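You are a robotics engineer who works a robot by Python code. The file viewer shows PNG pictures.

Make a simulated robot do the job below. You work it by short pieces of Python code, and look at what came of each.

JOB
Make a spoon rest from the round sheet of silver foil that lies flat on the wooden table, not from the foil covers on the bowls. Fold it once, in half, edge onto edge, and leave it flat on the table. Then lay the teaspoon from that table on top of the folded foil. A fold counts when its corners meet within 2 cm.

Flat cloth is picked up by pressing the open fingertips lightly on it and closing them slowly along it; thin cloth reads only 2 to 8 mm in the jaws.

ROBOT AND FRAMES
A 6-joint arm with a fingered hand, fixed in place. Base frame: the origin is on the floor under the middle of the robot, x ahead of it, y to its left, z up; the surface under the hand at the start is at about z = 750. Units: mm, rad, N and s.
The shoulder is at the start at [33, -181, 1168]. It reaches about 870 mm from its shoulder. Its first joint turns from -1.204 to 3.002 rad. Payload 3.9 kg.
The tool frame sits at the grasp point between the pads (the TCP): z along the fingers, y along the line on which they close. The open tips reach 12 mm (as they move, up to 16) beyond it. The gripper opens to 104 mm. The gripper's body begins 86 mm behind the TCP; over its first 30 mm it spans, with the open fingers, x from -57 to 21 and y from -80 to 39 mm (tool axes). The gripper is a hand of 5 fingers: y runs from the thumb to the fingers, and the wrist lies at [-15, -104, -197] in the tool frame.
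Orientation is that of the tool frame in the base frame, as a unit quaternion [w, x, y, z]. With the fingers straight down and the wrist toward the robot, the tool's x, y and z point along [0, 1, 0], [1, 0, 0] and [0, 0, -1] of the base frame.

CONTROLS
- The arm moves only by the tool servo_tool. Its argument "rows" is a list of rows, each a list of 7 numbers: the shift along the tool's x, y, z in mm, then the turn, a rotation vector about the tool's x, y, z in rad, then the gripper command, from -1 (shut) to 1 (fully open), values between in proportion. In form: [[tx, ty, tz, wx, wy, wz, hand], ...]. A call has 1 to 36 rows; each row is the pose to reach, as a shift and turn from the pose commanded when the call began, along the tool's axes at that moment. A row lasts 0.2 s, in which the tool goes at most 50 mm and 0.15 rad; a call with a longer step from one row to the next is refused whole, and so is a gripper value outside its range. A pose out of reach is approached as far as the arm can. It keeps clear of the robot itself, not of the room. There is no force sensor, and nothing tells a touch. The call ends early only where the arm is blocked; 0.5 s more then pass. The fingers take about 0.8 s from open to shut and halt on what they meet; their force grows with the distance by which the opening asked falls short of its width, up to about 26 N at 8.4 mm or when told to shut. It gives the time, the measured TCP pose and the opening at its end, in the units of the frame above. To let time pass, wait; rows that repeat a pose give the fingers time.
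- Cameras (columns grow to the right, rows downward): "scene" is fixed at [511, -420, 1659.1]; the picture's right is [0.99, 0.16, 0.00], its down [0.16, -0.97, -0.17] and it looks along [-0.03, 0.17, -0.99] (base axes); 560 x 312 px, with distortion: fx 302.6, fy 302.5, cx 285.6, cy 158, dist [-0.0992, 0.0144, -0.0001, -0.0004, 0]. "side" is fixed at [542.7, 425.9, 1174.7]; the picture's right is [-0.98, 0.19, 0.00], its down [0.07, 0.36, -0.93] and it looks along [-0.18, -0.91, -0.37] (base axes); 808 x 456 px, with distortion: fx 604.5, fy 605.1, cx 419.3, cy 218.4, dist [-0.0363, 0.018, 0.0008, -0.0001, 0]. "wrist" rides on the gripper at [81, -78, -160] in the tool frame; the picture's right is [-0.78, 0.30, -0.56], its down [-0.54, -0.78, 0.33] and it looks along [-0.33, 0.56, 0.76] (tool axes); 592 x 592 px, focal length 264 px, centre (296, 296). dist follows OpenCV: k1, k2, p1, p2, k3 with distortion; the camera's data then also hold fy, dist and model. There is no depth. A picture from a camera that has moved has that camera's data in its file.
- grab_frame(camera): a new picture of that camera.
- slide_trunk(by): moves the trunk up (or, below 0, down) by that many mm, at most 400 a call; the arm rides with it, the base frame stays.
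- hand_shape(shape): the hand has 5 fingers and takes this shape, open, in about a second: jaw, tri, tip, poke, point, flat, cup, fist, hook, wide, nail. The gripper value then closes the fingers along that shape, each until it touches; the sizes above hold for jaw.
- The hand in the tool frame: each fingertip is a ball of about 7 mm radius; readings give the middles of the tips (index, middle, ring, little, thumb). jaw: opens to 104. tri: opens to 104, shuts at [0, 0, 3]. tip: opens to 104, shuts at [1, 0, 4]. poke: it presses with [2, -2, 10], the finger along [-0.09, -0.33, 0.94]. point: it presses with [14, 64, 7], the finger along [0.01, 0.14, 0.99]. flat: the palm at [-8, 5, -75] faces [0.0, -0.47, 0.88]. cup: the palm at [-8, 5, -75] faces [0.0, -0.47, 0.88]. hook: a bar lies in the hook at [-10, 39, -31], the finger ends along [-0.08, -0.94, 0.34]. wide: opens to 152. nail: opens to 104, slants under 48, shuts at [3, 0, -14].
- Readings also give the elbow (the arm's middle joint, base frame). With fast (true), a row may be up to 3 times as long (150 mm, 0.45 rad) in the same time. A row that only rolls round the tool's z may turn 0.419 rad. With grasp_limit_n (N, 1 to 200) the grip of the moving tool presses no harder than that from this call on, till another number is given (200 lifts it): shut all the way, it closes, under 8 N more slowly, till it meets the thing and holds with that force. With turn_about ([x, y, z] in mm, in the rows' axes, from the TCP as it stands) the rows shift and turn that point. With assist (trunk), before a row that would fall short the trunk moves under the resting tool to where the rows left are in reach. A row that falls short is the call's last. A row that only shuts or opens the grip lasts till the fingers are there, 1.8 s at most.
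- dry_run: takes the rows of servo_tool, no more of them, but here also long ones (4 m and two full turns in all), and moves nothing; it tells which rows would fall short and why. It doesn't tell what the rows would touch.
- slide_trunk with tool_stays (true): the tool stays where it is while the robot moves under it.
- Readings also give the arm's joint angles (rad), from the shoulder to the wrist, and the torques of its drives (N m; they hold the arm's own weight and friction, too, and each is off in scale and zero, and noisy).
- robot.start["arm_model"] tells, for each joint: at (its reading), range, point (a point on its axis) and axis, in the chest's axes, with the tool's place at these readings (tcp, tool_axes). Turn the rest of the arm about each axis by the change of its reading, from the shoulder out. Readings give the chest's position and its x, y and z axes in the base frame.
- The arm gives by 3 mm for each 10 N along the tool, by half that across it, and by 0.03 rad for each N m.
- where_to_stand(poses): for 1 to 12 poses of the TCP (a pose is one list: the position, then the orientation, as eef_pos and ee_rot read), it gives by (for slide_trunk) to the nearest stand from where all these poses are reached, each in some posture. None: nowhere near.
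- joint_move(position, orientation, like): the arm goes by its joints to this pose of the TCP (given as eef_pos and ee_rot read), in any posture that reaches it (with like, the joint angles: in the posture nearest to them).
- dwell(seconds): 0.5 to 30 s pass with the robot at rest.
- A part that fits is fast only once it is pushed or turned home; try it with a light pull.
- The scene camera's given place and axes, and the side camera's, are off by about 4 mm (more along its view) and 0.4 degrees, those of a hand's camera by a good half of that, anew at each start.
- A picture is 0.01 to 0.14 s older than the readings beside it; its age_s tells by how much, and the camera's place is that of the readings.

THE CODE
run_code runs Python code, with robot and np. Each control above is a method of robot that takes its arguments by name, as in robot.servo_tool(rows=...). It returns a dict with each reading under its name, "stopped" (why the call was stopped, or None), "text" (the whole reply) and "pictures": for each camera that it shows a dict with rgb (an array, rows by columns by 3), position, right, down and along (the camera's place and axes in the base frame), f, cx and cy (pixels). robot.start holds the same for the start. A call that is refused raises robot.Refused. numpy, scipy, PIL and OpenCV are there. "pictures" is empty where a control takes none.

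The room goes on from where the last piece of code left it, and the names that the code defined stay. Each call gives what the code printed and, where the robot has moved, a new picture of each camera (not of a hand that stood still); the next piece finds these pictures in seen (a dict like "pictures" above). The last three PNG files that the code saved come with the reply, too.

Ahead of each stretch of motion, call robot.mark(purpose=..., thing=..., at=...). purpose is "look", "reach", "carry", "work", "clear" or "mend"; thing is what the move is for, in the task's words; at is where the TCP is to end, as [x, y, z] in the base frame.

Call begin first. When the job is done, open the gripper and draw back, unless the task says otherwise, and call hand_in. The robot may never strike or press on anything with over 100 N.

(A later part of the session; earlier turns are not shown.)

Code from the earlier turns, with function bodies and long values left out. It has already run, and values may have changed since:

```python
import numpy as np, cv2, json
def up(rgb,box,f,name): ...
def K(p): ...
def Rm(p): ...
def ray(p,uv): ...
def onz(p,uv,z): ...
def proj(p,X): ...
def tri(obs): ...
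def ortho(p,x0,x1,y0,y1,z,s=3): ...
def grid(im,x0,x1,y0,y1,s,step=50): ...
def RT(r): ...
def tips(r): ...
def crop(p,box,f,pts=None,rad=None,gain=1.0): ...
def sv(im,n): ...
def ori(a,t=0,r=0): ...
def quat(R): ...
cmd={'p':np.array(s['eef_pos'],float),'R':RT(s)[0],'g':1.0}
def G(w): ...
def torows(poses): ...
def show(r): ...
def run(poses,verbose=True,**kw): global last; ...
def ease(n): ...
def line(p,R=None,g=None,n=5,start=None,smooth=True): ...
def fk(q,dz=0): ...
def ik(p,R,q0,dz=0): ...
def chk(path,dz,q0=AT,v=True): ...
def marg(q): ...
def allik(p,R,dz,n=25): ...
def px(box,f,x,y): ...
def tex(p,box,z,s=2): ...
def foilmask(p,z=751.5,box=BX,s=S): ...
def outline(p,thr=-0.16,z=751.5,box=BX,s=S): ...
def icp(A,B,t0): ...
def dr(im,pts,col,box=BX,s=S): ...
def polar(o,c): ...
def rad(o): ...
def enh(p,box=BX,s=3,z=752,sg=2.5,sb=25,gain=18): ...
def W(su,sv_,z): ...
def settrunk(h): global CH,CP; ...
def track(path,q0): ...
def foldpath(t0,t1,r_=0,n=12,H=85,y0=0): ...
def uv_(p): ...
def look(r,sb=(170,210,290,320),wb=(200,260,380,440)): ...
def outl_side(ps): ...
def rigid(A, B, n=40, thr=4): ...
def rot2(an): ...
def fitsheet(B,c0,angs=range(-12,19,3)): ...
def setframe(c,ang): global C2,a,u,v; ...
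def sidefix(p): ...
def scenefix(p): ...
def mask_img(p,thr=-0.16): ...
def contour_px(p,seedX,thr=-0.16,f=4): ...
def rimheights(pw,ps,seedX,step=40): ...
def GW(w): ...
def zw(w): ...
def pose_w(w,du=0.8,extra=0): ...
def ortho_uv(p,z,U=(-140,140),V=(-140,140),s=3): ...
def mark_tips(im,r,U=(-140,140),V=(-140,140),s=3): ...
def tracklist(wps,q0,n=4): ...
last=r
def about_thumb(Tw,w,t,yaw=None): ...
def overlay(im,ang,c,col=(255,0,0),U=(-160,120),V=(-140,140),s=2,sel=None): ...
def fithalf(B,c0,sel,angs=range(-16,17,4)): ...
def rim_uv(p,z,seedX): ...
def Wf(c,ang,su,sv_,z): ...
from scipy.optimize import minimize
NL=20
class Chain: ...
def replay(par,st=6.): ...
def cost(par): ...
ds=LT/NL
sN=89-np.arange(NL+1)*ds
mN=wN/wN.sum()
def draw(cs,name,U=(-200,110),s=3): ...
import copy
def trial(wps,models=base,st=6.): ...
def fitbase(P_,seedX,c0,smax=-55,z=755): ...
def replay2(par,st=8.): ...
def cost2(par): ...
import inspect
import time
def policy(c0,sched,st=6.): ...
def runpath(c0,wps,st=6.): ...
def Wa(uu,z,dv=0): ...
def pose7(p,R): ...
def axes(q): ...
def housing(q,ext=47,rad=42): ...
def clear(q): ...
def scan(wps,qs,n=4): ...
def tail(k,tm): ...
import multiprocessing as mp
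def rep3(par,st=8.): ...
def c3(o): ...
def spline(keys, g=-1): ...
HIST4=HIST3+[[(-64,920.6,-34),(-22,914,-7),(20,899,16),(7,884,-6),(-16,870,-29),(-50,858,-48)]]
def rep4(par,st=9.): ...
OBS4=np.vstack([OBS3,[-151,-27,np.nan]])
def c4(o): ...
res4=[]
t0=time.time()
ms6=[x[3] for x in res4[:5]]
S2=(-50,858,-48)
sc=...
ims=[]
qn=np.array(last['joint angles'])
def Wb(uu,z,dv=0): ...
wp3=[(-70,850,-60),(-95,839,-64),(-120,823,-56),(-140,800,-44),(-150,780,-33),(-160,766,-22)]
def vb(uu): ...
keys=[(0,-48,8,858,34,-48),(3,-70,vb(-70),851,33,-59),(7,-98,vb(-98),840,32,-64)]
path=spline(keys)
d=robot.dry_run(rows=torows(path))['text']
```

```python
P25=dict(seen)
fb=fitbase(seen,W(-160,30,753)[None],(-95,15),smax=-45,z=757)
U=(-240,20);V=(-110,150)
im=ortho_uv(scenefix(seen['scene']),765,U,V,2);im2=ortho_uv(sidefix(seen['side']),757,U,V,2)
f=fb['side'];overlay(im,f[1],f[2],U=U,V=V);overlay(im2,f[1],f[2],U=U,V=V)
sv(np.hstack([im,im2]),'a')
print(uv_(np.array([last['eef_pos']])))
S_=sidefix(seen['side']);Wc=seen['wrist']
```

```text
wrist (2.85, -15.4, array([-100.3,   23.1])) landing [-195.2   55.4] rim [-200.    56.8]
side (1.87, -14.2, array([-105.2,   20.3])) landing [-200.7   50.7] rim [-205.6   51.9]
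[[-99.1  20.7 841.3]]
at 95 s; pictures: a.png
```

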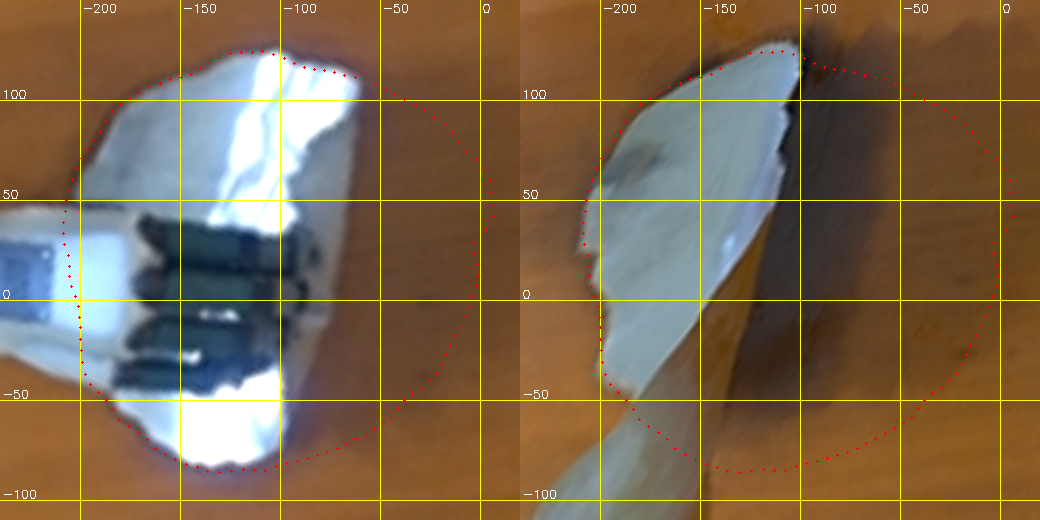

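```python
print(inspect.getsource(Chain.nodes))
HIST5=HIST4+[[(-50,858,-48),(-70,851,-59),(-99,841,-64)]]
def rep5(par,st=9.):
    c=Chain(*par);o=[]
    for i,h in enumerate(HIST5):
        c.go(h,st);x=list(c.obs())
        if i==4: x=[c.x[-1],c.z[-1],0]
        if i>=6: x=[c.x[-1],c.x.max(),0]
        o.append(x)
    return c,np.array(o)
OBS5=np.vstack([OBS4,[-207,-76,np.nan]])
def c5(o): 
    w_=np.ones_like(OBS5);w_[:,1:]=.6;w_[4]=.5;w_[5:,0]=1.5;w_[7]=[2,1.5,0];w_[8]=[3,2,0]
    return float(np.nansum((w_*(o-OBS5))**2))
rng=np.random.default_rng(7);res5=[];t0=time.time()
seeds=[x[1] for x in res4[:8]];i=0
while time.time()-t0<185:
    if i<8: par=seeds[i]
    else:
        res5.sort(key=lambda x:x[0]);b=np.array(res5[rng.integers(4)][1]);par=tuple(np.r_[b[:4]*np.exp(rng.normal(0,.17,4)),b[4]+rng.normal(0,8)])
    i+=1
    c,o=rep5(par);res5.append((c5(o),par,o,c))
res5.sort(key=lambda x:x[0])
for x in res5[:8]: print(round(x[0]),np.round([x[1][0],1/x[1][1],x[1][2]*10,x[1][3]*10,x[1][4]],1),x[2][:,0].round(),x[2][:,1].round())
draw([(x[3].x,x[3].z) for x in res5[:5]],'a',(-250,0),3);
```

```text
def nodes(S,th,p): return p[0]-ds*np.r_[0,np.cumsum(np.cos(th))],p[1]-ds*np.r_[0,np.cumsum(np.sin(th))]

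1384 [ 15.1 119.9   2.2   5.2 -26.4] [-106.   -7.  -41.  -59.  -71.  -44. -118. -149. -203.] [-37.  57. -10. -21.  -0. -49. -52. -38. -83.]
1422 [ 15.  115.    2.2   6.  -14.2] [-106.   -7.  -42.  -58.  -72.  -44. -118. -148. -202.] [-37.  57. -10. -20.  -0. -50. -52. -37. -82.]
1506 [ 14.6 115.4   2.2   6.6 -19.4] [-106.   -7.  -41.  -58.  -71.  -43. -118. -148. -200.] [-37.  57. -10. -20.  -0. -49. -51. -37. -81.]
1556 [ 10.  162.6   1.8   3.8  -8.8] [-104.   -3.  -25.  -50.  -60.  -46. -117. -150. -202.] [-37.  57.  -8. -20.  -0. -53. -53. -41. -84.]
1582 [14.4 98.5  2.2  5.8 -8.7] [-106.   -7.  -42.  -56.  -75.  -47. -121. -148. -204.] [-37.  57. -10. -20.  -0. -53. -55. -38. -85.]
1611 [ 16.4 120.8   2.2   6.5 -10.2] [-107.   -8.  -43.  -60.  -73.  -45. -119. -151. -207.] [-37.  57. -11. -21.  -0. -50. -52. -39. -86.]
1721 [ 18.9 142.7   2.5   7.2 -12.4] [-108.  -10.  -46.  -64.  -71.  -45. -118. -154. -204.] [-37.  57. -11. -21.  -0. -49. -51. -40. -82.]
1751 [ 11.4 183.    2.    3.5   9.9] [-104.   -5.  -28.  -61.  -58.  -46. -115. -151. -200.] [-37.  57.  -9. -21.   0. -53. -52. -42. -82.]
at 95 s; pictures: a.png
```

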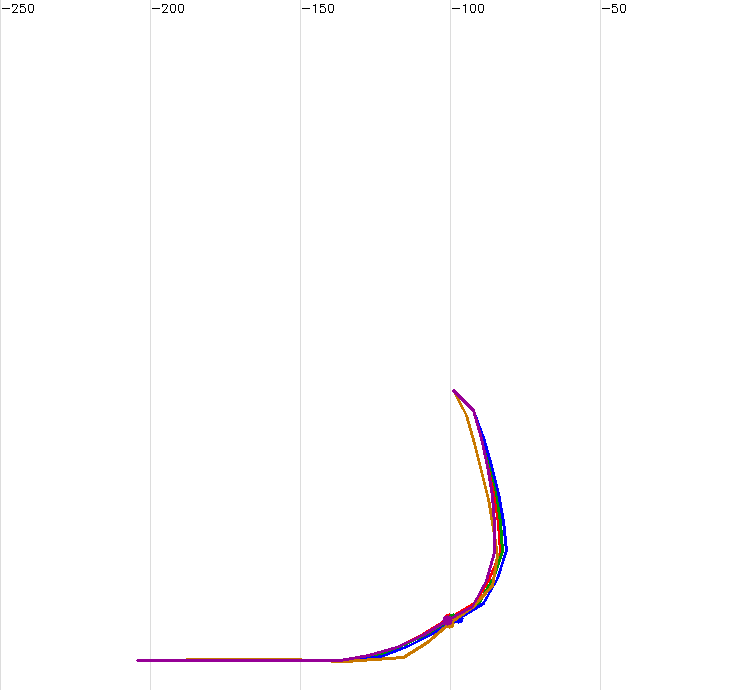

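```python
class Free:
    def __init__(S,c):
        S.My=c.My.copy();S.k=c.k.copy();S.ty=c.ty;S.rest=c.rest.copy();S.mu=c.mu;S.N=c.N.copy()
        S.q=np.r_[c.th,c.x[-1],c.z[-1]];S.x=c.x.copy();S.z=c.z.copy();S.F=None;S.anchor=None
        K=3;M=[]
        for i in range(NL):
            for k in range(K): r_=np.zeros(NL+1);r_[i]=1-k/K;r_[i+1]=k/K;M.append(r_)
        S.M=np.array(M);S.Nf=np.zeros(len(M))
    def nodes(S,q):
        th=q[:NL];return q[NL]+ds*np.r_[np.cumsum(np.cos(th)[::-1])[::-1],0],q[NL+1]+ds*np.r_[np.cumsum(np.sin(th)[::-1])[::-1],0]
    def step(S,F=None,muf=1.0,visc=0.002):
        KC=1.5;RF=7.5;px0,pz0=S.M@S.x,S.M@S.z
        if F is not None:
            F=np.array(F,float);F0=F if S.F is None else S.F
            dd=np.hypot(px0-F0[0],pz0-F0[1]);tx,tz=-(pz0-F0[1])/dd,(px0-F0[0])/dd
        for it in range(2):
            def f(q):
                th=q[:NL];x,z=S.nodes(q);b=np.r_[0,th[:-1]-th[1:]-S.rest[1:]];ab=np.abs(b)
                E=np.where(ab<S.ty,.5*S.k*b*b,S.My*(ab-.5*S.ty)).sum();M=S.k*np.clip(b,-S.ty,S.ty)
                pen=np.minimum(z,0);dx=x-S.x;dz=z-S.z;rt=np.sqrt(dx*dx+.01)
                E+=(mN*z).sum()+.5*KC*(pen**2).sum()+S.mu*(S.N*rt).sum()+.5*visc*(dx@dx+dz@dz)
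                gz=mN+KC*pen+visc*dz;gx=S.mu*S.N*dx/rt+visc*dx
                if S.anchor is not None:
                    for i,xa in S.anchor: E+=2*((x[i]-xa)**2+z[i]**2);gx[i]+=4*(x[i]-xa);gz[i]+=4*z[i]
                if F is not None:
                    px_,pz_=S.M@x,S.M@z;ex,ez=px_-F[0],pz_-F[1];d=np.hypot(ex,ez);p=np.minimum(d-RF,0)
                    sl=(px_-px0-(F[0]-F0[0]))*tx+(pz_-pz0-(F[1]-F0[1]))*tz;r2=np.sqrt(sl*sl+.02)
                    E+=.5*KC*(p@p)+muf*(S.Nf*r2).sum();g2=muf*S.Nf*sl/r2
                    gx=gx+S.M.T@(KC*p*ex/d+g2*tx);gz=gz+S.M.T@(KC*p*ez/d+g2*tz)
                cx,cz=np.cumsum(gx),np.cumsum(gz)
                return E,np.r_[-M+np.r_[M[1:],0]+ds*(-np.sin(th)*cx[:-1]+np.cos(th)*cz[:-1]),cx[-1],cz[-1]]
            q=minimize(f,S.q,jac=True,method='BFGS',options={'maxiter':150,'gtol':1e-2}).x
            x,z=S.nodes(q);S.N=.5*S.N+.5*KC*np.maximum(-z,0)
            if F is not None: S.Nf=.5*S.Nf+.5*KC*np.maximum(RF-np.hypot(S.M@x-F[0],S.M@z-F[1]),0)
        th=q[:NL];b=np.r_[0,th[:-1]-th[1:]-S.rest[1:]];S.rest+=b-np.clip(b,-S.ty,S.ty);S.q=q;S.x=x;S.z=z;S.F=F
    def settle(S,n=25):
        for i in range(n): S.step(None,visc=0.002)
        return S
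t0=time.time()
S3=(-99,841,-64)
opts={'now':[S3],'z822':[S3,(-118,822,-56)],'z808':[S3,(-115,822,-56),(-130,808,-48)],'z795':[S3,(-115,822,-56),(-130,808,-48),(-142,793,-40)]}
ms=[res5[i][3] for i in (0,2,3,4)];ims=[];REL={}
for k,w_ in opts.items():
    row=[];REL[k]=[]
    for c0 in ms:
        c,cs,g=runpath(c0,w_,5.);fr=Free(c).settle();REL[k].append(fr)
        row.append(draw([cs[-1],(fr.x,fr.z)],None,(-270,-30),1.4)[150:]);print(k,g[-1],round(c.x[-1]),end=' | ')
    ims.append(np.hstack(row));print()
sv(np.vstack(ims),'a');print(time.time()-t0)
```

```text
now 104 -203 | now 101 -200 | now 104 -203 | now 105 -204 | 
z822 110 -228 | z822 106 -224 | z822 88 -206 | z822 100 -218 | 
z808 99 -229 | z808 91 -221 | z808 76 -206 | z808 91 -221 | 
z795 82 -224 | z795 78 -220 | z795 64 -206 | z795 76 -218 | 
11.123323678970337
at 95 s; pictures: a.png
```

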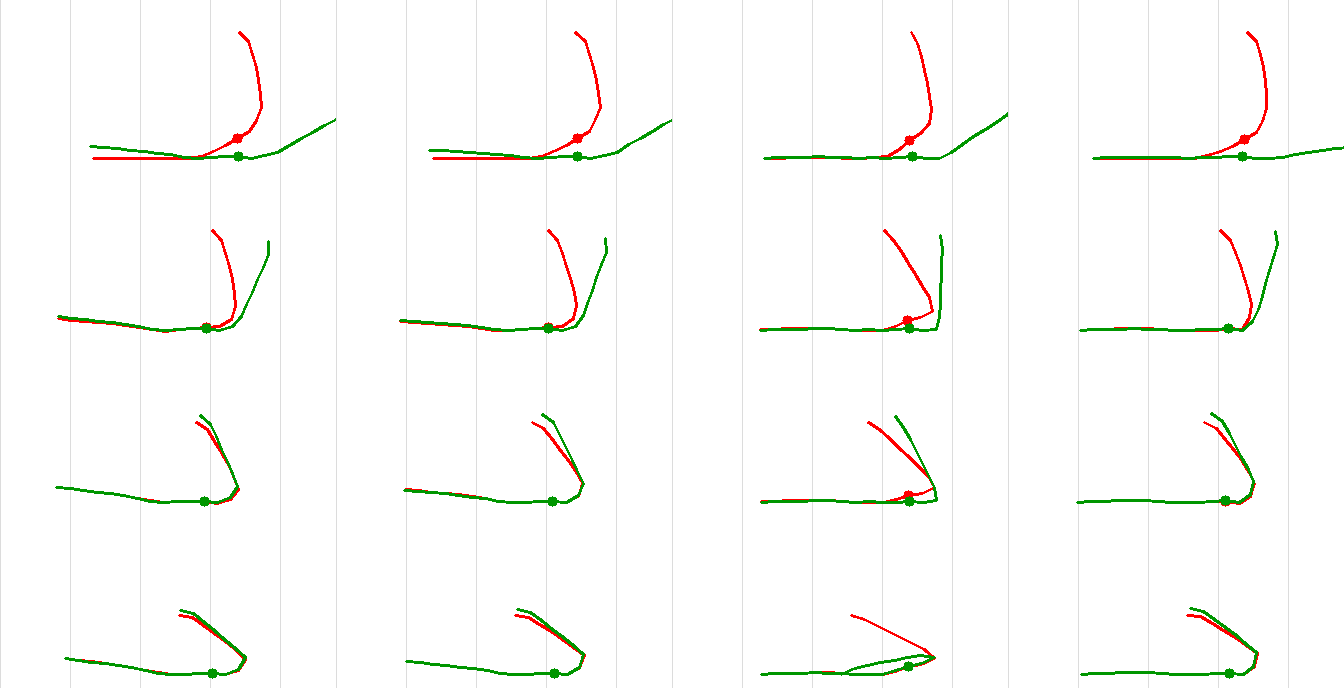

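```python
def push(fr0,wps,muf=1.0,st=3.):
    fr=copy.deepcopy(fr0);x0=fr.x[-1];fr.anchor=[(NL-1,fr.x[NL-1])];cs=[];g=[]
    for i in range(6): fr.step(None)
    cs.append((fr.x-x0-104,fr.z.copy()))
    for a_,b_ in zip(wps[:-1],wps[1:]):
        a_,b_=np.array(a_,float),np.array(b_,float);n=int(np.ceil(np.linalg.norm(b_-a_)/st))
        for k in range(1,n+1): fr.step(a_+(b_-a_)*k/n+[x0+104,0],muf)
        cs.append((fr.x-x0-104,fr.z.copy()));g.append(round(fr.x[0]-x0))
    return fr,cs,g
def draw2(cs,wps,U=(-130,70),s=1.7,H=90):
    im=draw(cs,None,U,s)
    for x,z in wps: cv2.circle(im,(int((x-U[0])*s),int((220-z)*s)),int(7*s),(120,120,120),1)
    return im[int((220-H)*s):]
t0=time.time()
PW={'h25':[(45,28),(20,28),(0,26),(-20,20),(-35,13),(-45,8.5)],
    'h40':[(45,42),(15,40),(-10,36),(-30,28),(-45,18),(-55,8.5)],
    'h18':[(45,18),(20,20),(0,21),(-15,19),(-28,14),(-35,8.5)]}
ims=[]
for rel in ('z808','z822'):
  for k,w_ in PW.items():
    row=[]
    for fr0 in REL[rel]:
        w2=[(w_[0][0]+(15 if rel=='z822' else 0),w_[0][1])]+w_[1:]
        fr,cs,g=push(fr0,w2);row.append(draw2(cs,w2));print(rel,k,g,end=' | ')
    ims.append(np.hstack(row));print()
sv(np.vstack(ims),'a');print(time.time()-t0)
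```

```text
z808 h25 [86, 65, 62, 63, 63] | z808 h25 [86, 62, 60, 61, 61] | z808 h25 [96, 66, 59, 58, 58] | z808 h25 [86, 54, 53, 50, 47] | 
z808 h40 [92, 68, 63, 63, 65] | z808 h40 [92, 65, 61, 61, 61] | z808 h40 [96, 70, 61, 58, 58] | z808 h40 [92, 65, 60, 60, 60] | 
z808 h18 [66, 62, 62, 63, 60] | z808 h18 [65, 54, 55, 54, 52] | z808 h18 [85, 61, 58, 58, 58] | z808 h18 [67, 52, 53, 52, 50] | 
z822 h25 [92, 60, 59, 59, 59] | z822 h25 [92, 60, 58, 59, 58] | z822 h25 [97, 66, 59, 58, 58] | z822 h25 [98, 49, 44, 43, 41] | 
z822 h40 [93, 64, 59, 59, 59] | z822 h40 [93, 64, 59, 58, 59] | z822 h40 [97, 70, 61, 58, 58] | z822 h40 [94, 56, 47, 45, 43] | 
z822 h18 [77, 52, 52, 51, 49] | z822 h18 [78, 51, 52, 51, 48] | z822 h18 [84, 60, 58, 58, 58] | z822 h18 [96, 42, 43, 42, 40] | 
36.768678426742554
at 95 s; pictures: a.png
```

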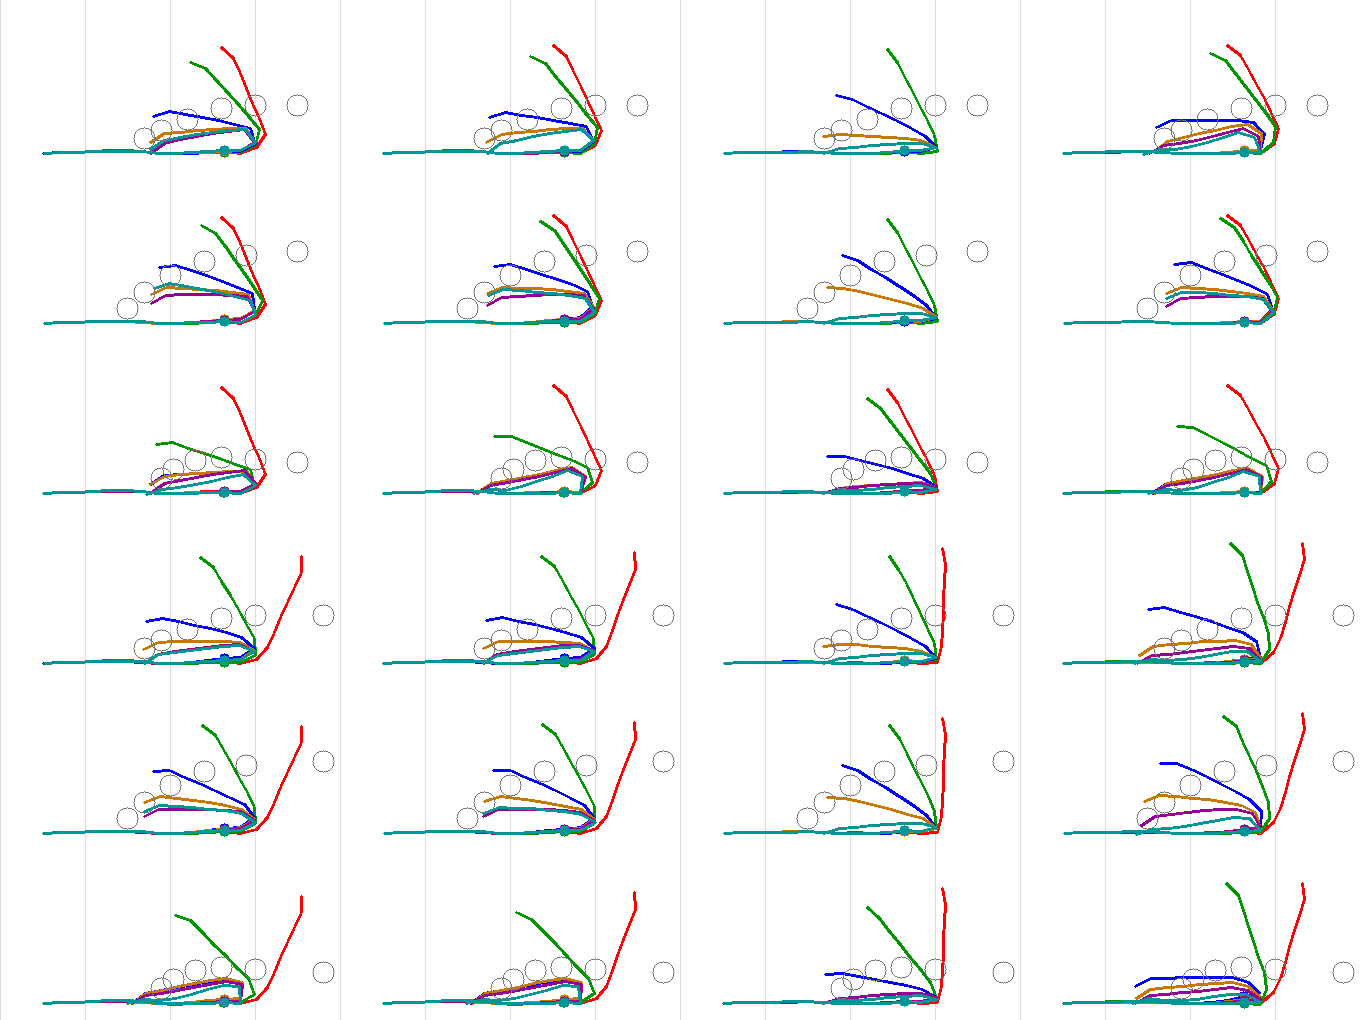

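```python
def tmin(z): return np.interp(z,[765,780,800,823,840,850,900],[-24,-33,-44,-56,-64,-68,-70])
def mk(x):
    zb,tb,z1,t1,z2,t2,z3,t3,z4,t4=x
    w_=[S3,(-40,(841+zb)/2+5,(tb-64)/2),(25,zb,tb),(-5,z1,t1),(-35,z2,t2),(-65,z3,t3),(-95,z4,t4),(-120,812,-50),(-135,785,-35)]
    return [(a_,z,max(t,tmin(z))) for a_,z,t in w_]
lo=np.array([790,-20,800,-50,810,-70,815,-70,820,-70.]);hi=np.array([945,25,930,20,905,0,880,-30,860,-45.])
def ev(x):
    o=[]
    for c0 in (res5[0][3],res5[4][3]):
        c,cs,g=runpath(c0,mk(x),8.);o.append(g[-1])
    return float(np.mean(o)),o,x
POP=[]
seeds=[[860,15,858,-20,854,-48,846,-68,832,-60],[900,16,884,-6,870,-29,858,-48,840,-64],[820,20,850,0,862,-30,856,-55,840,-64],[880,20,875,-10,868,-35,860,-55,848,-68],[940,15,915,-20,885,-45,860,-60,840,-64],[800,20,840,10,870,-15,865,-45,848,-68]]
t0=time.time()
try:
    with mp.get_context('fork').Pool(2) as pool:
        POP+=pool.map(ev,[np.array(s_,float) for s_ in seeds])
    USEPOOL=True
except Exception as e:
    print('no pool',e);USEPOOL=False
    POP+=[ev(np.array(s_,float)) for s_ in seeds]
for p_ in POP: print(p_[1],p_[2])
print(time.time()-t0)
```

```text
no pool Can't pickle <function ev at 0x7f0ce32ca160>: attribute lookup ev on __main__ failed
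[81, 78] [860.  15. 858. -20. 854. -48. 846. -68. 832. -60.]
[57, 70] [900.  16. 884.  -6. 870. -29. 858. -48. 840. -64.]
[68, 70] [820.  20. 850.   0. 862. -30. 856. -55. 840. -64.]
[102, 101] [880.  20. 875. -10. 868. -35. 860. -55. 848. -68.]
[81, 75] [940.  15. 915. -20. 885. -45. 860. -60. 840. -64.]
[103, 101] [800.  20. 840.  10. 870. -15. 865. -45. 848. -68.]
22.034626007080078
at 95 s; pictures: none, as the robot has not moved
```

```python
def ev1(x):
    c,cs,g=runpath(res5[0][3],mk(x),8.);return float(g[-1]),round(sN[c.x.argmax()]),x
POP1=[(float(p_[1][0]),0,p_[2]) for p_ in POP]
rng=np.random.default_rng(11);t0=time.time()
def search(T):
    t0=time.time();i=0
    while time.time()-t0<T:
        POP1.sort(key=lambda x:x[0]);i+=1
        x=rng.uniform(lo,hi) if (i%4==0) else np.clip(POP1[rng.integers(5)][2]+rng.normal(0,1,10)*(hi-lo)*.15,lo,hi)
        POP1.append(ev1(x))
    POP1.sort(key=lambda x:x[0])
search(195)
for p_ in POP1[:8]: print(p_[0],p_[1],p_[2].round())
print(len(POP1))
```

```text
43.0 12 [938.  25. 884.  -7. 843. -28. 837. -42. 823. -64.]
43.0 12 [945.  21. 870.  -6. 847. -21. 825. -46. 822. -58.]
44.0 12 [945.  21. 873. -19. 871. -30. 841. -50. 820. -52.]
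44.0 12 [945.  23. 871. -13. 858. -22. 836. -57. 822. -45.]
44.0 12 [931.  25. 918.  -6. 845. -14. 841. -47. 826. -63.]
44.0 12 [922.  25. 896.  -2. 896. -28. 844. -49. 827. -70.]
44.0 12 [937.  25. 874. -13. 847. -28. 830. -70. 828. -45.]
44.0 12 [945.  25. 892. -33. 840. -22. 853. -31. 831. -69.]
107
at 95 s; pictures: none, as the robot has not moved
```

```python
search(180)
for p_ in POP1[:8]: print(p_[0],p_[1],p_[2].round())
row=[]
for p_ in POP1[:3]:
    c,cs,g=runpath(res5[0][3],mk(p_[2]),6.);row.append(draw(cs[-7:],None,(-220,60),1.6));print(g)
sv(np.hstack(row),'a')
```

```text
43.0 12 [938.  25. 884.  -7. 843. -28. 837. -42. 823. -64.]
43.0 12 [945.  21. 870.  -6. 847. -21. 825. -46. 822. -58.]
43.0 12 [930.  25. 892.  -1. 854. -15. 840. -30. 820. -64.]
43.0 12 [938.  22. 899.   0. 856.   0. 836. -30. 822. -65.]
43.0 12 [945.  25. 892.  -5. 854. -14. 834. -32. 826. -65.]
43.0 12 [938.  25. 862.  -8. 855. -15. 830. -30. 820. -64.]
44.0 12 [945.  21. 873. -19. 871. -30. 841. -50. 820. -52.]
44.0 12 [945.  23. 871. -13. 858. -22. 836. -57. 822. -45.]
[104, 98, 48, 78, 102, 80, 62, 57, 43]
[104, 95, 48, 90, 99, 73, 60, 56, 43]
[104, 102, 49, 76, 96, 90, 61, 56, 43]
at 95 s; pictures: a.png
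```

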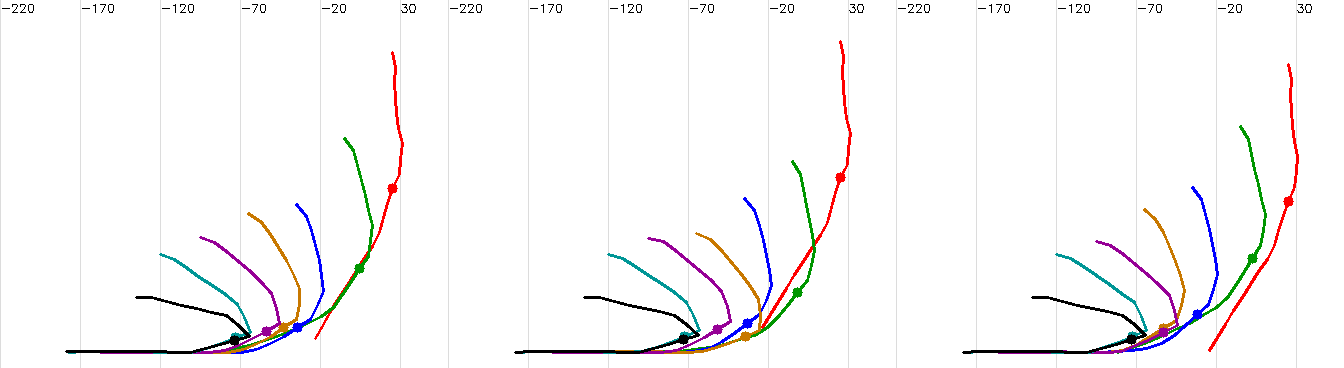

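```python
qn=np.array(last['joint angles'])
qsp=np.array([-0.6,2.45,0,1.7,0.2,0.9,0.7])
def row_(poses,qs):
    q=qs.copy();o=[]
    for p,R in poses:
        q,e=ik(np.array(p,float),R,q);o.append(f'{e:3.0f}/{marg(q):.2f}/{clear(q)[0]:.0f}')
    return ' '.join(o)
qf=np.array([-0.5,2.0,0,1.7,0.6,0.6,1.0])
for h in (-135,-95,-60,-30,0):
    settrunk(h)
    for sh in (0,90):
        ps_=[(W(-150+sh,35-sh*.25,768),ori(26,-25)),(W(-190+sh,45-sh*.25,762),ori(22,-3)),(W(-220+sh,52-sh*.25,762),ori(22,0)),(W(-130+sh,100-sh*.25,762),ori(22,0)),(W(-160+sh,-60-sh*.25,762),ori(22,0))]
        print(h,sh,row_(ps_,qf))
    print('   spoon',row_([([495,-224,762],ori(104,0,0)),([495,-224,762],ori(104,-10,0)),([495,-224,762],ori(104,-10,-15)),([495,-224,830],ori(100,-10,-10))],qsp))
settrunk(-95)
```

```text
-135 0  45/1.02/31  45/0.67/127  57/0.68/135  24/0.22/154   0/0.71/126
-135 90   0/0.78/52   0/0.77/117   0/0.53/135   0/0.50/130   0/0.36/115
   spoon   0/0.02/131   0/0.06/107   0/0.24/97   0/0.24/160
-95 0  20/0.85/33  28/0.76/118  41/0.76/126   7/0.29/146   0/0.75/124
-95 90   0/0.47/89   0/0.57/107   0/0.68/122   1/0.42/117   0/0.13/116
   spoon   6/0.00/134   0/0.00/113   0/0.15/106   0/0.18/166
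-60 0   0/0.58/57   7/0.84/114  22/0.85/121   0/0.32/144   0/0.78/121
-60 90   0/0.20/92   0/0.37/123   0/0.42/115   0/0.09/164  10/0.00/119
   spoon  18/0.00/138  12/0.00/117   0/0.07/112   0/0.12/172
-30 0   0/0.21/93   0/0.43/107   2/0.71/121   0/0.39/141   0/0.66/119
-30 90   2/0.00/93   0/0.18/137   0/0.25/136   0/0.03/159  34/0.00/133
   spoon  30/0.00/143  25/0.00/123   0/0.01/116   0/0.06/177
0 0   9/0.00/108   0/0.20/141   0/0.26/120   0/0.17/168  31/0.00/143
0 90  35/0.00/136   2/0.00/140   0/0.05/144   4/0.00/154  64/0.00/164
   spoon  44/0.00/153  47/0.00/154  26/0.00/144   0/0.00/181
at 95 s; pictures: none, as the robot has not moved
```

```python
t0=time.time()
sc={'fwd-back':[S3,(-116,823,-56),(-130,808,-47),(-130,797,-42),(-90,788,-36),(-55,778,-28),(-58,768,-22)],
    'back-fwd':[S3,(-40,846,-45),(5,846,-35),(-20,835,-56),(-45,820,-54),(-62,803,-45),(-75,785,-35),(-80,768,-22)],
    'back0-fwd':[S3,(-30,850,-25),(35,850,10),(10,836,-22),(-15,828,-48),(-40,820,-54),(-60,803,-45),(-75,785,-35),(-80,768,-22)],
    'back900':[S3,(-30,875,-25),(35,895,12),(15,850,-10),(-10,834,-32),(-40,823,-55),(-65,808,-47),(-82,785,-35),(-88,768,-22)]}
ims=[];FIN={}
for k,w_ in sc.items():
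    row=[];FIN[k]=[]
    for c0 in ms:
        c,cs,g=runpath(c0,w_,6.);fr=Free(c).settle(10);FIN[k].append(fr)
        row.append(draw(cs[-6:]+[(fr.x,fr.z)],None,(-240,20),1.35)[150:]);print(k,g[-4:],round(c.x[-1]),end=' | ')
    ims.append(np.hstack(row));print()
sv(np.vstack(ims),'a');print(time.time()-t0)
```

```text
fwd-back [95, 86, 82, 78] -136 | fwd-back [81, 75, 71, 68] -126 | fwd-back [76, 69, 63, 60] -118 | fwd-back [80, 74, 70, 67] -125 | 
back-fwd [139, 161, 176, 184] -264 | back-fwd [137, 162, 176, 184] -264 | back-fwd [92, 76, 66, 63] -143 | back-fwd [141, 163, 177, 184] -264 | 
back0-fwd [94, 94, 80, 75] -155 | back0-fwd [94, 93, 80, 75] -155 | back0-fwd [70, 60, 54, 53] -133 | back0-fwd [94, 78, 64, 59] -139 | 
back900 [75, 76, 63, 59] -147 | back900 [76, 76, 63, 58] -146 | back900 [68, 63, 54, 53] -141 | back900 [86, 81, 64, 59] -147 | 
37.492401123046875
at 95 s; pictures: a.png
```

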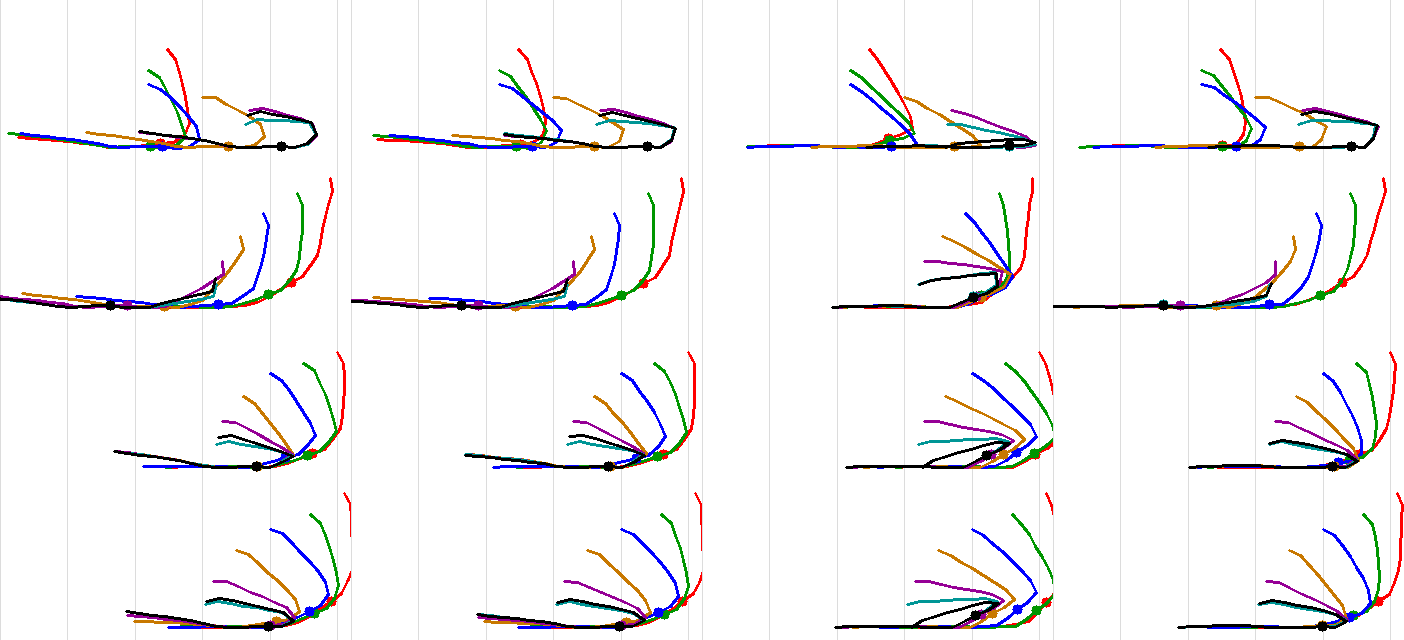

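```python
t0=time.time()
for uu in (-60,-20,20,40):
    o=[]
    for z in (870,900,930):
        q=np.array([-0.6,2.4,0,1.2,0.1,0.8,1.8]);tm=None
        for t in range(0,40,3):
            q,e=ik(W(uu,7-uu*.15,z),ori(30,t),q)
            if e<.5: tm=t
        o.append(tm)
    print('u',uu,'max tilt at z 870,900,930',o)
sc={'hi':[S3,(-70,890,-20),(-20,928,20),(25,895,5),(22,860,-8),(0,843,-24),(-30,834,-42),(-58,824,-57),(-85,810,-49),(-100,785,-35),(-105,770,-22)],
    'mid':[S3,(-60,880,-20),(0,905,20),(32,880,10),(22,850,-6),(0,836,-22),(-30,828,-42),(-55,821,-57),(-80,808,-48),(-95,785,-35),(-100,770,-22)],
    'midlow':[S3,(-60,880,-20),(0,905,20),(32,880,14),(22,845,0),(0,828,-16),(-28,820,-36),(-52,814,-52),(-72,802,-45),(-85,785,-35),(-90,770,-22)],
    'mid2':[S3,(-60,880,-20),(0,905,20),(32,885,8),(22,860,-12),(0,846,-28),(-30,838,-46),(-60,829,-60),(-88,812,-50),(-105,785,-35),(-110,770,-22)]}
ims=[]
for k,w_ in sc.items():
    row=[]
    for c0 in ms+[res5[5][3]]:
        c,cs,g=runpath(c0,w_,6.5)
        row.append(draw(cs[-7:],None,(-200,40),1.15)[110:]);print(k,g[-5:],round(c.x[-1]),end=' | ')
    ims.append(np.hstack(row));print()
sv(np.vstack(ims),'a');print(time.time()-t0)
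```

```text
u -60 max tilt at z 870,900,930 [36, 36, 36]
u -20 max tilt at z 870,900,930 [27, 27, 24]
u 20 max tilt at z 870,900,930 [15, 15, 15]
u 40 max tilt at z 870,900,930 [12, 12, 9]
hi [74, 60, 55, 43, 40] -145 | hi [74, 61, 56, 44, 40] -145 | hi [81, 68, 63, 53, 52] -157 | hi [84, 69, 62, 47, 42] -147 | hi [77, 63, 57, 44, 41] -146 | 
mid [79, 66, 61, 48, 44] -144 | mid [79, 65, 60, 47, 43] -143 | mid [72, 67, 63, 54, 53] -153 | mid [91, 75, 67, 52, 47] -147 | mid [83, 70, 69, 61, 57] -157 | 
midlow [92, 81, 87, 80, 75] -165 | midlow [93, 81, 87, 79, 75] -165 | midlow [70, 63, 60, 54, 53] -143 | midlow [97, 79, 75, 64, 59] -149 | midlow [95, 84, 89, 80, 76] -166 | 
mid2 [80, 66, 58, 43, 40] -150 | mid2 [80, 67, 59, 44, 41] -151 | mid2 [79, 64, 53, 39, 37] -147 | mid2 [90, 75, 65, 48, 43] -153 | mid2 [84, 69, 61, 44, 41] -151 | 
58.53819561004639
at 95 s; pictures: a.png
```

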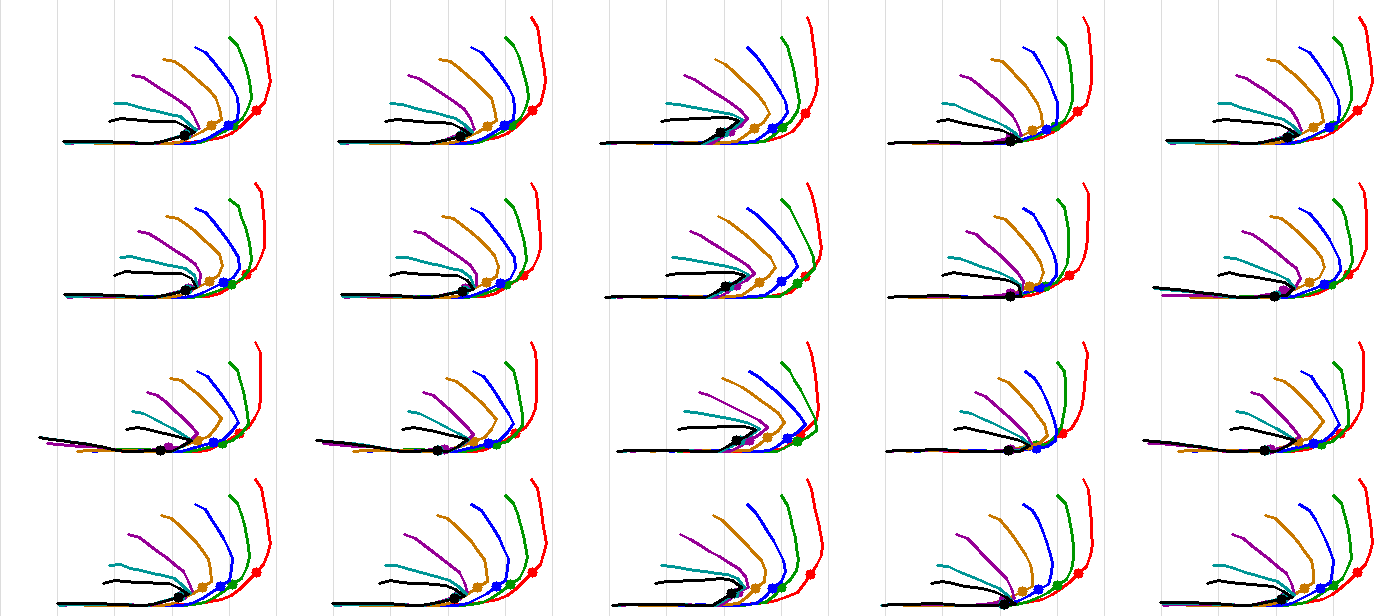

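```python
keys=[(0,-98,vb(-98),840,32,-64),(6,-62,14,880,31,-22),(12,-5,4,905,30,19),(15,28,-2,887,30,8),(18,22,-1,861,30,-12),(21,0,4,847,30,-28),(24,-30,11,838,30,-46),(28,-60,18,829,30,-60)]
path=spline(keys)
print(max(np.linalg.norm((b[1]*a_[1].inv()).as_rotvec()) for a_,b in zip([(0,cmd['R'])]+path[:-1],path)))
q=qn.copy();o=[]
for p,R,g in path:
    q,e=ik(p,R,q);o.append((round(e,1),round(marg(q),2),*np.round(clear(q)).tolist()))
print(o)
d=robot.dry_run(rows=torows(path))['text'];print(d)
```

```text
0.15603152452024033
[(np.float64(0.0), 0.51, 46.0, 99.0), (np.float64(0.0), 0.77, 59.0, 130.0), (np.float64(0.0), 0.93, 75.0, 148.0), (np.float64(0.0), 0.93, 104.0, 147.0), (np.float64(0.0), 0.89, 134.0, 160.0), (np.float64(0.0), 0.77, 162.0, 180.0), (np.float64(0.0), 0.62, 194.0, 214.0), (np.float64(0.0), 0.45, 230.0, 255.0), (np.float64(0.0), 0.3, 264.0, 261.0), (np.float64(0.0), 0.18, 290.0, 269.0), (np.float64(0.0), 0.09, 305.0, 275.0), (np.float64(0.0), 0.04, 310.0, 276.0), (np.float64(0.0), 0.03, 304.0, 270.0), (np.float64(0.0), 0.04, 287.0, 257.0), (np.float64(0.0), 0.07, 266.0, 243.0), (np.float64(0.0), 0.13, 239.0, 233.0), (np.float64(0.0), 0.2, 206.0, 227.0), (np.float64(0.0), 0.26, 180.0, 238.0), (np.float64(0.0), 0.3, 164.0, 232.0), (np.float64(0.0), 0.35, 152.0, 224.0), (np.float64(0.0), 0.41, 140.0, 213.0), (np.float64(0.0), 0.47, 124.0, 206.0), (np.float64(0.0), 0.48, 103.0, 192.0), (np.float64(0.0), 0.44, 85.0, 167.0), (np.float64(0.0), 0.39, 69.0, 150.0), (np.float64(0.0), 0.33, 53.0, 136.0), (np.float64(0.0), 0.27, 40.0, 126.0), (np.float64(0.0), 0.22, 29.0, 119.0)]
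every row is in reach
fingertips at the last pose, as now bent (base frame): [[565.0, -412.0, 835.0], [571.0, -429.0, 834.0], [576.0, -444.0, 832.0], [575.0, -462.0, 840.0], [561.0, -422.0, 829.0]]
at 95 s; pictures: scene, wrist, side
```

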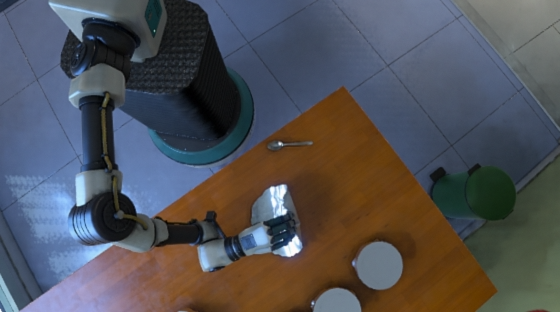

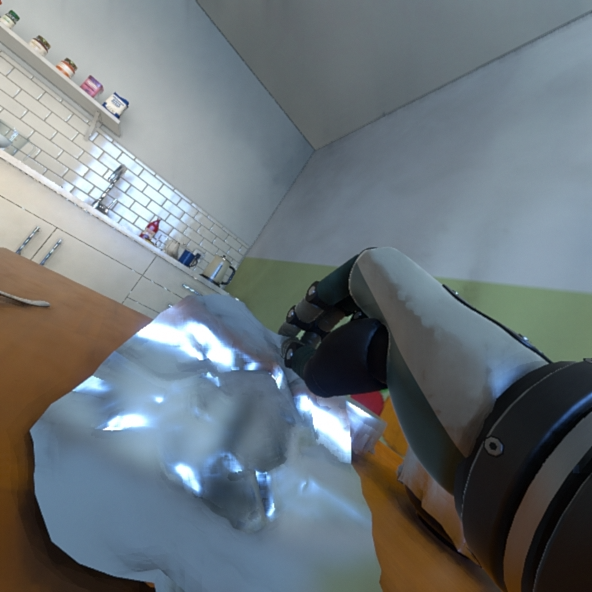

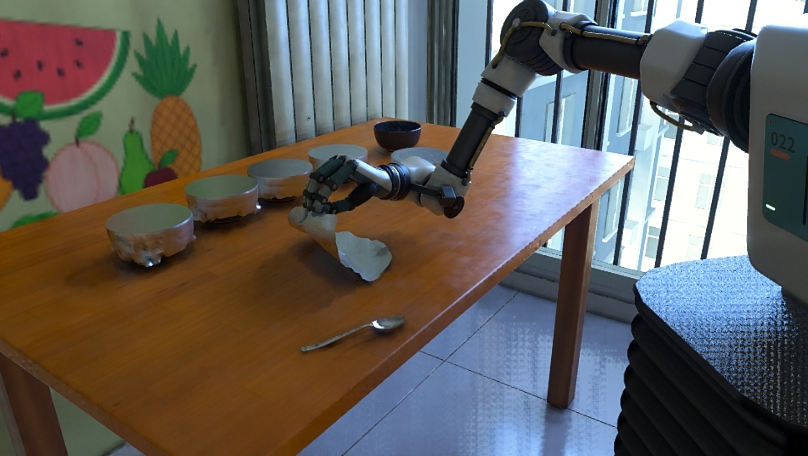

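```python
keys=[(0,-98,vb(-98),840,32,-64),(6,-64,14,878,31,-24),(13,-5,4,905,30,19),(16,28,-2,887,30,8),(19,22,-1,861,30,-12),(22,0,4,847,30,-28),(25,-30,11,838,30,-46),(29,-60,18,829,30,-60)]
path=spline(keys)
mx=max(np.linalg.norm((b[1]*a_[1].inv()).as_rotvec()) for a_,b in zip([(0,cmd['R'])]+path[:-1],path));print(mx)
d=robot.dry_run(rows=torows(path))['text'];print(d)
if d.startswith('every row') and mx<.15:
    robot.mark(purpose='mend',thing='round sheet of foil',at=list(map(float,path[-1][0])))
    r=run(path)
    ps,pw=look(r,(220,150,390,310),(0,250,400,592))
```

```text
0.1420759611419043
every row is in reach
fingertips at the last pose, as now bent (base frame): [[565.0, -412.0, 835.0], [571.0, -429.0, 834.0], [576.0, -444.0, 832.0], [575.0, -462.0, 840.0], [561.0, -422.0, 829.0]]
t 101.7 stopped None pos [ 560.5 -421.1  832.5] err [-2.4 -0.4  3.5] roterr(deg) [ 0.1 -0.1  0.1] w 3.1
 tips tool [[6.3, 7.7, 4.1], [-11.0, 5.1, 1.8], [-26.8, 1.6, -0.2], [-42.2, 3.9, -12.0], [0.5, -2.0, 0.1]]
 tips world [[563.7, -411.9, 837.1], [569.6, -428.6, 836.0], [574.5, -444.0, 834.0], [574.4, -461.8, 841.9], [559.5, -421.1, 830.7]]
 q [0.154, 0.908, 0.0, 1.346, -0.262, 0.766, 1.164] tau [5.72, 8.64, -0.31, 3.27, 0.71, 0.41, -0.1]
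at 102 s; pictures: scene, wrist, side, a.png, b.png
```

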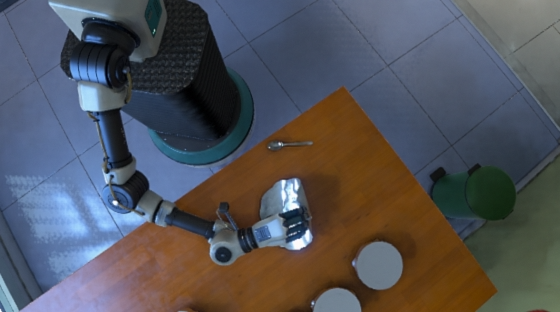

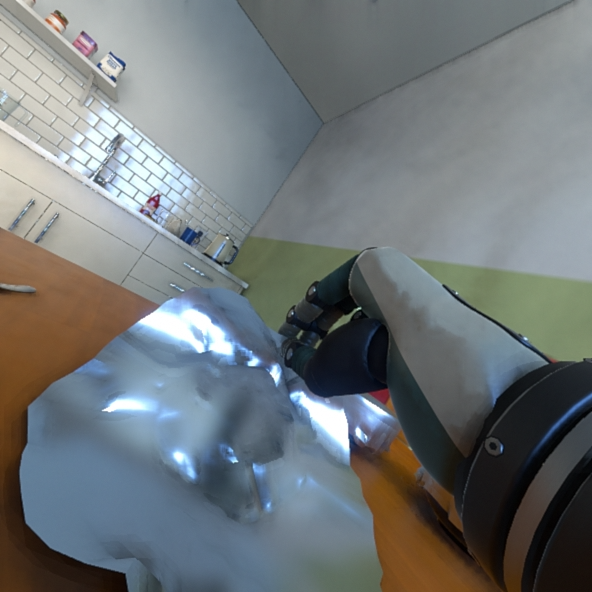

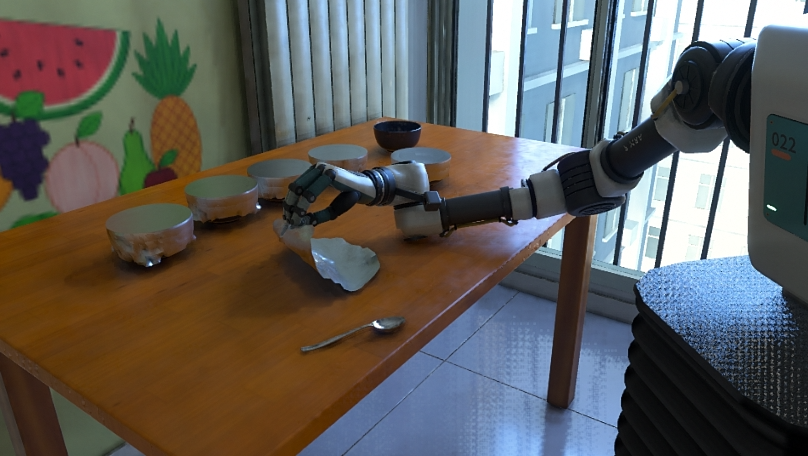

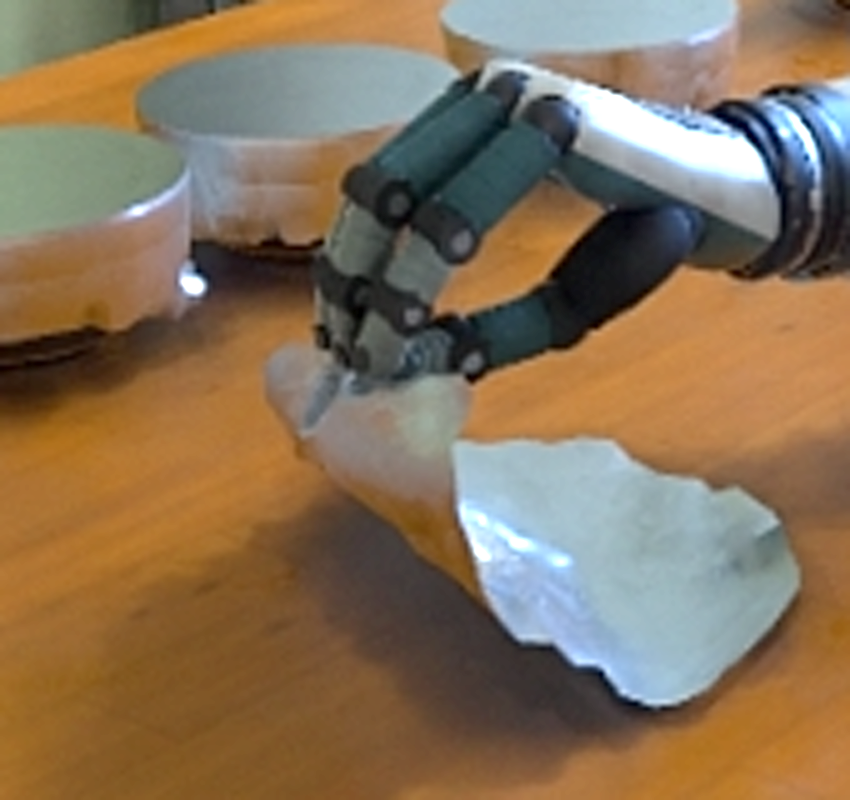

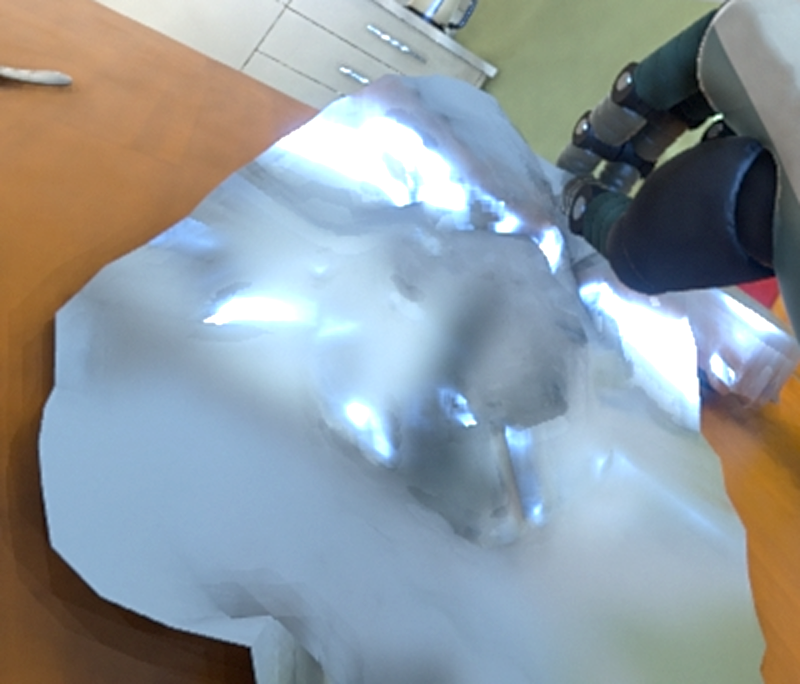

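```python
P26=dict(seen)
qn=np.array(last['joint angles']);print(last['text'])
print(clear(qn),fk(qn)[2].round())
S_=sidefix(seen['side'])
im=crop(seen['side'],(370,140,640,270),5,None,7,1.3);sv(im,'a')
# gravity torque model: compare with earlier free readings
print(axes(qn).round(2))
fb=fitbase(seen,W(-140,30,757)[None],(-75,15),smax=-45,z=760)
U=(-220,40);V=(-110,150)
im=ortho_uv(scenefix(seen['scene']),765,U,V,2);im2=ortho_uv(sidefix(seen['side']),760,U,V,2)
f=fb['side'];overlay(im,f[1],f[2],U=U,V=V);overlay(im2,f[1],f[2],U=U,V=V)
sv(np.hstack([im,im2]),'b')
```

```text
clock: 101.7
eef_pos: [560.5, -421.1, 832.5]
ee_rot: [0.25, 0.432, 0.75, 0.434]
grip_width: 3.1
shape: jaw
fingertips: [[6.3, 7.7, 4.1], [-11.0, 5.1, 1.8], [-26.8, 1.6, -0.2], [-42.2, 3.9, -12.0], [0.5, -2.0, 0.1]]
joint angles: [0.154, 0.908, 0.0, 1.346, -0.262, 0.766, 1.164]
joint torques: [5.72, 8.64, -0.31, 3.27, 0.71, 0.41, -0.1]
elbow: [79.8, -439.9, 860.2]
joints allow a turn about the tool's z of: [0.349, -4.712]
trunk travel left (down, up): [-180.0, 277.0]
chest position: [25.4, -5.0, 1071.9]
chest axes: [[0.9798, 0.0008, -0.2002], [-0.0001, 1.0, 0.0037], [0.2002, -0.0036, 0.9797]]
(np.float64(-24.38852522346417), np.float64(135.27578699949444)) [[  65. -111. 1064.]
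 [  65. -180. 1064.]
 [  83. -441.  859.]
 [ 169. -481.  823.]
 [ 375. -542.  839.]
 [ 422. -514.  846.]]
[[ 0.  -1.   0. ]
 [-1.  -0.   0.1]
 [ 0.  -0.6  0.8]
 [ 1.  -0.2 -0.2]
 [ 0.1 -0.4  0.9]
 [ 0.9  0.5  0.1]]
wrist (2.82, -13.6, array([-70.4,  29.4])) landing [-166.2   58.8] rim [-171.1   59.9]
side (1.79, -10.1, array([-68.4,  31.1])) landing [-165.8   54.6] rim [-170.7   55.4]
at 102 s; pictures: a.png, b.png
```

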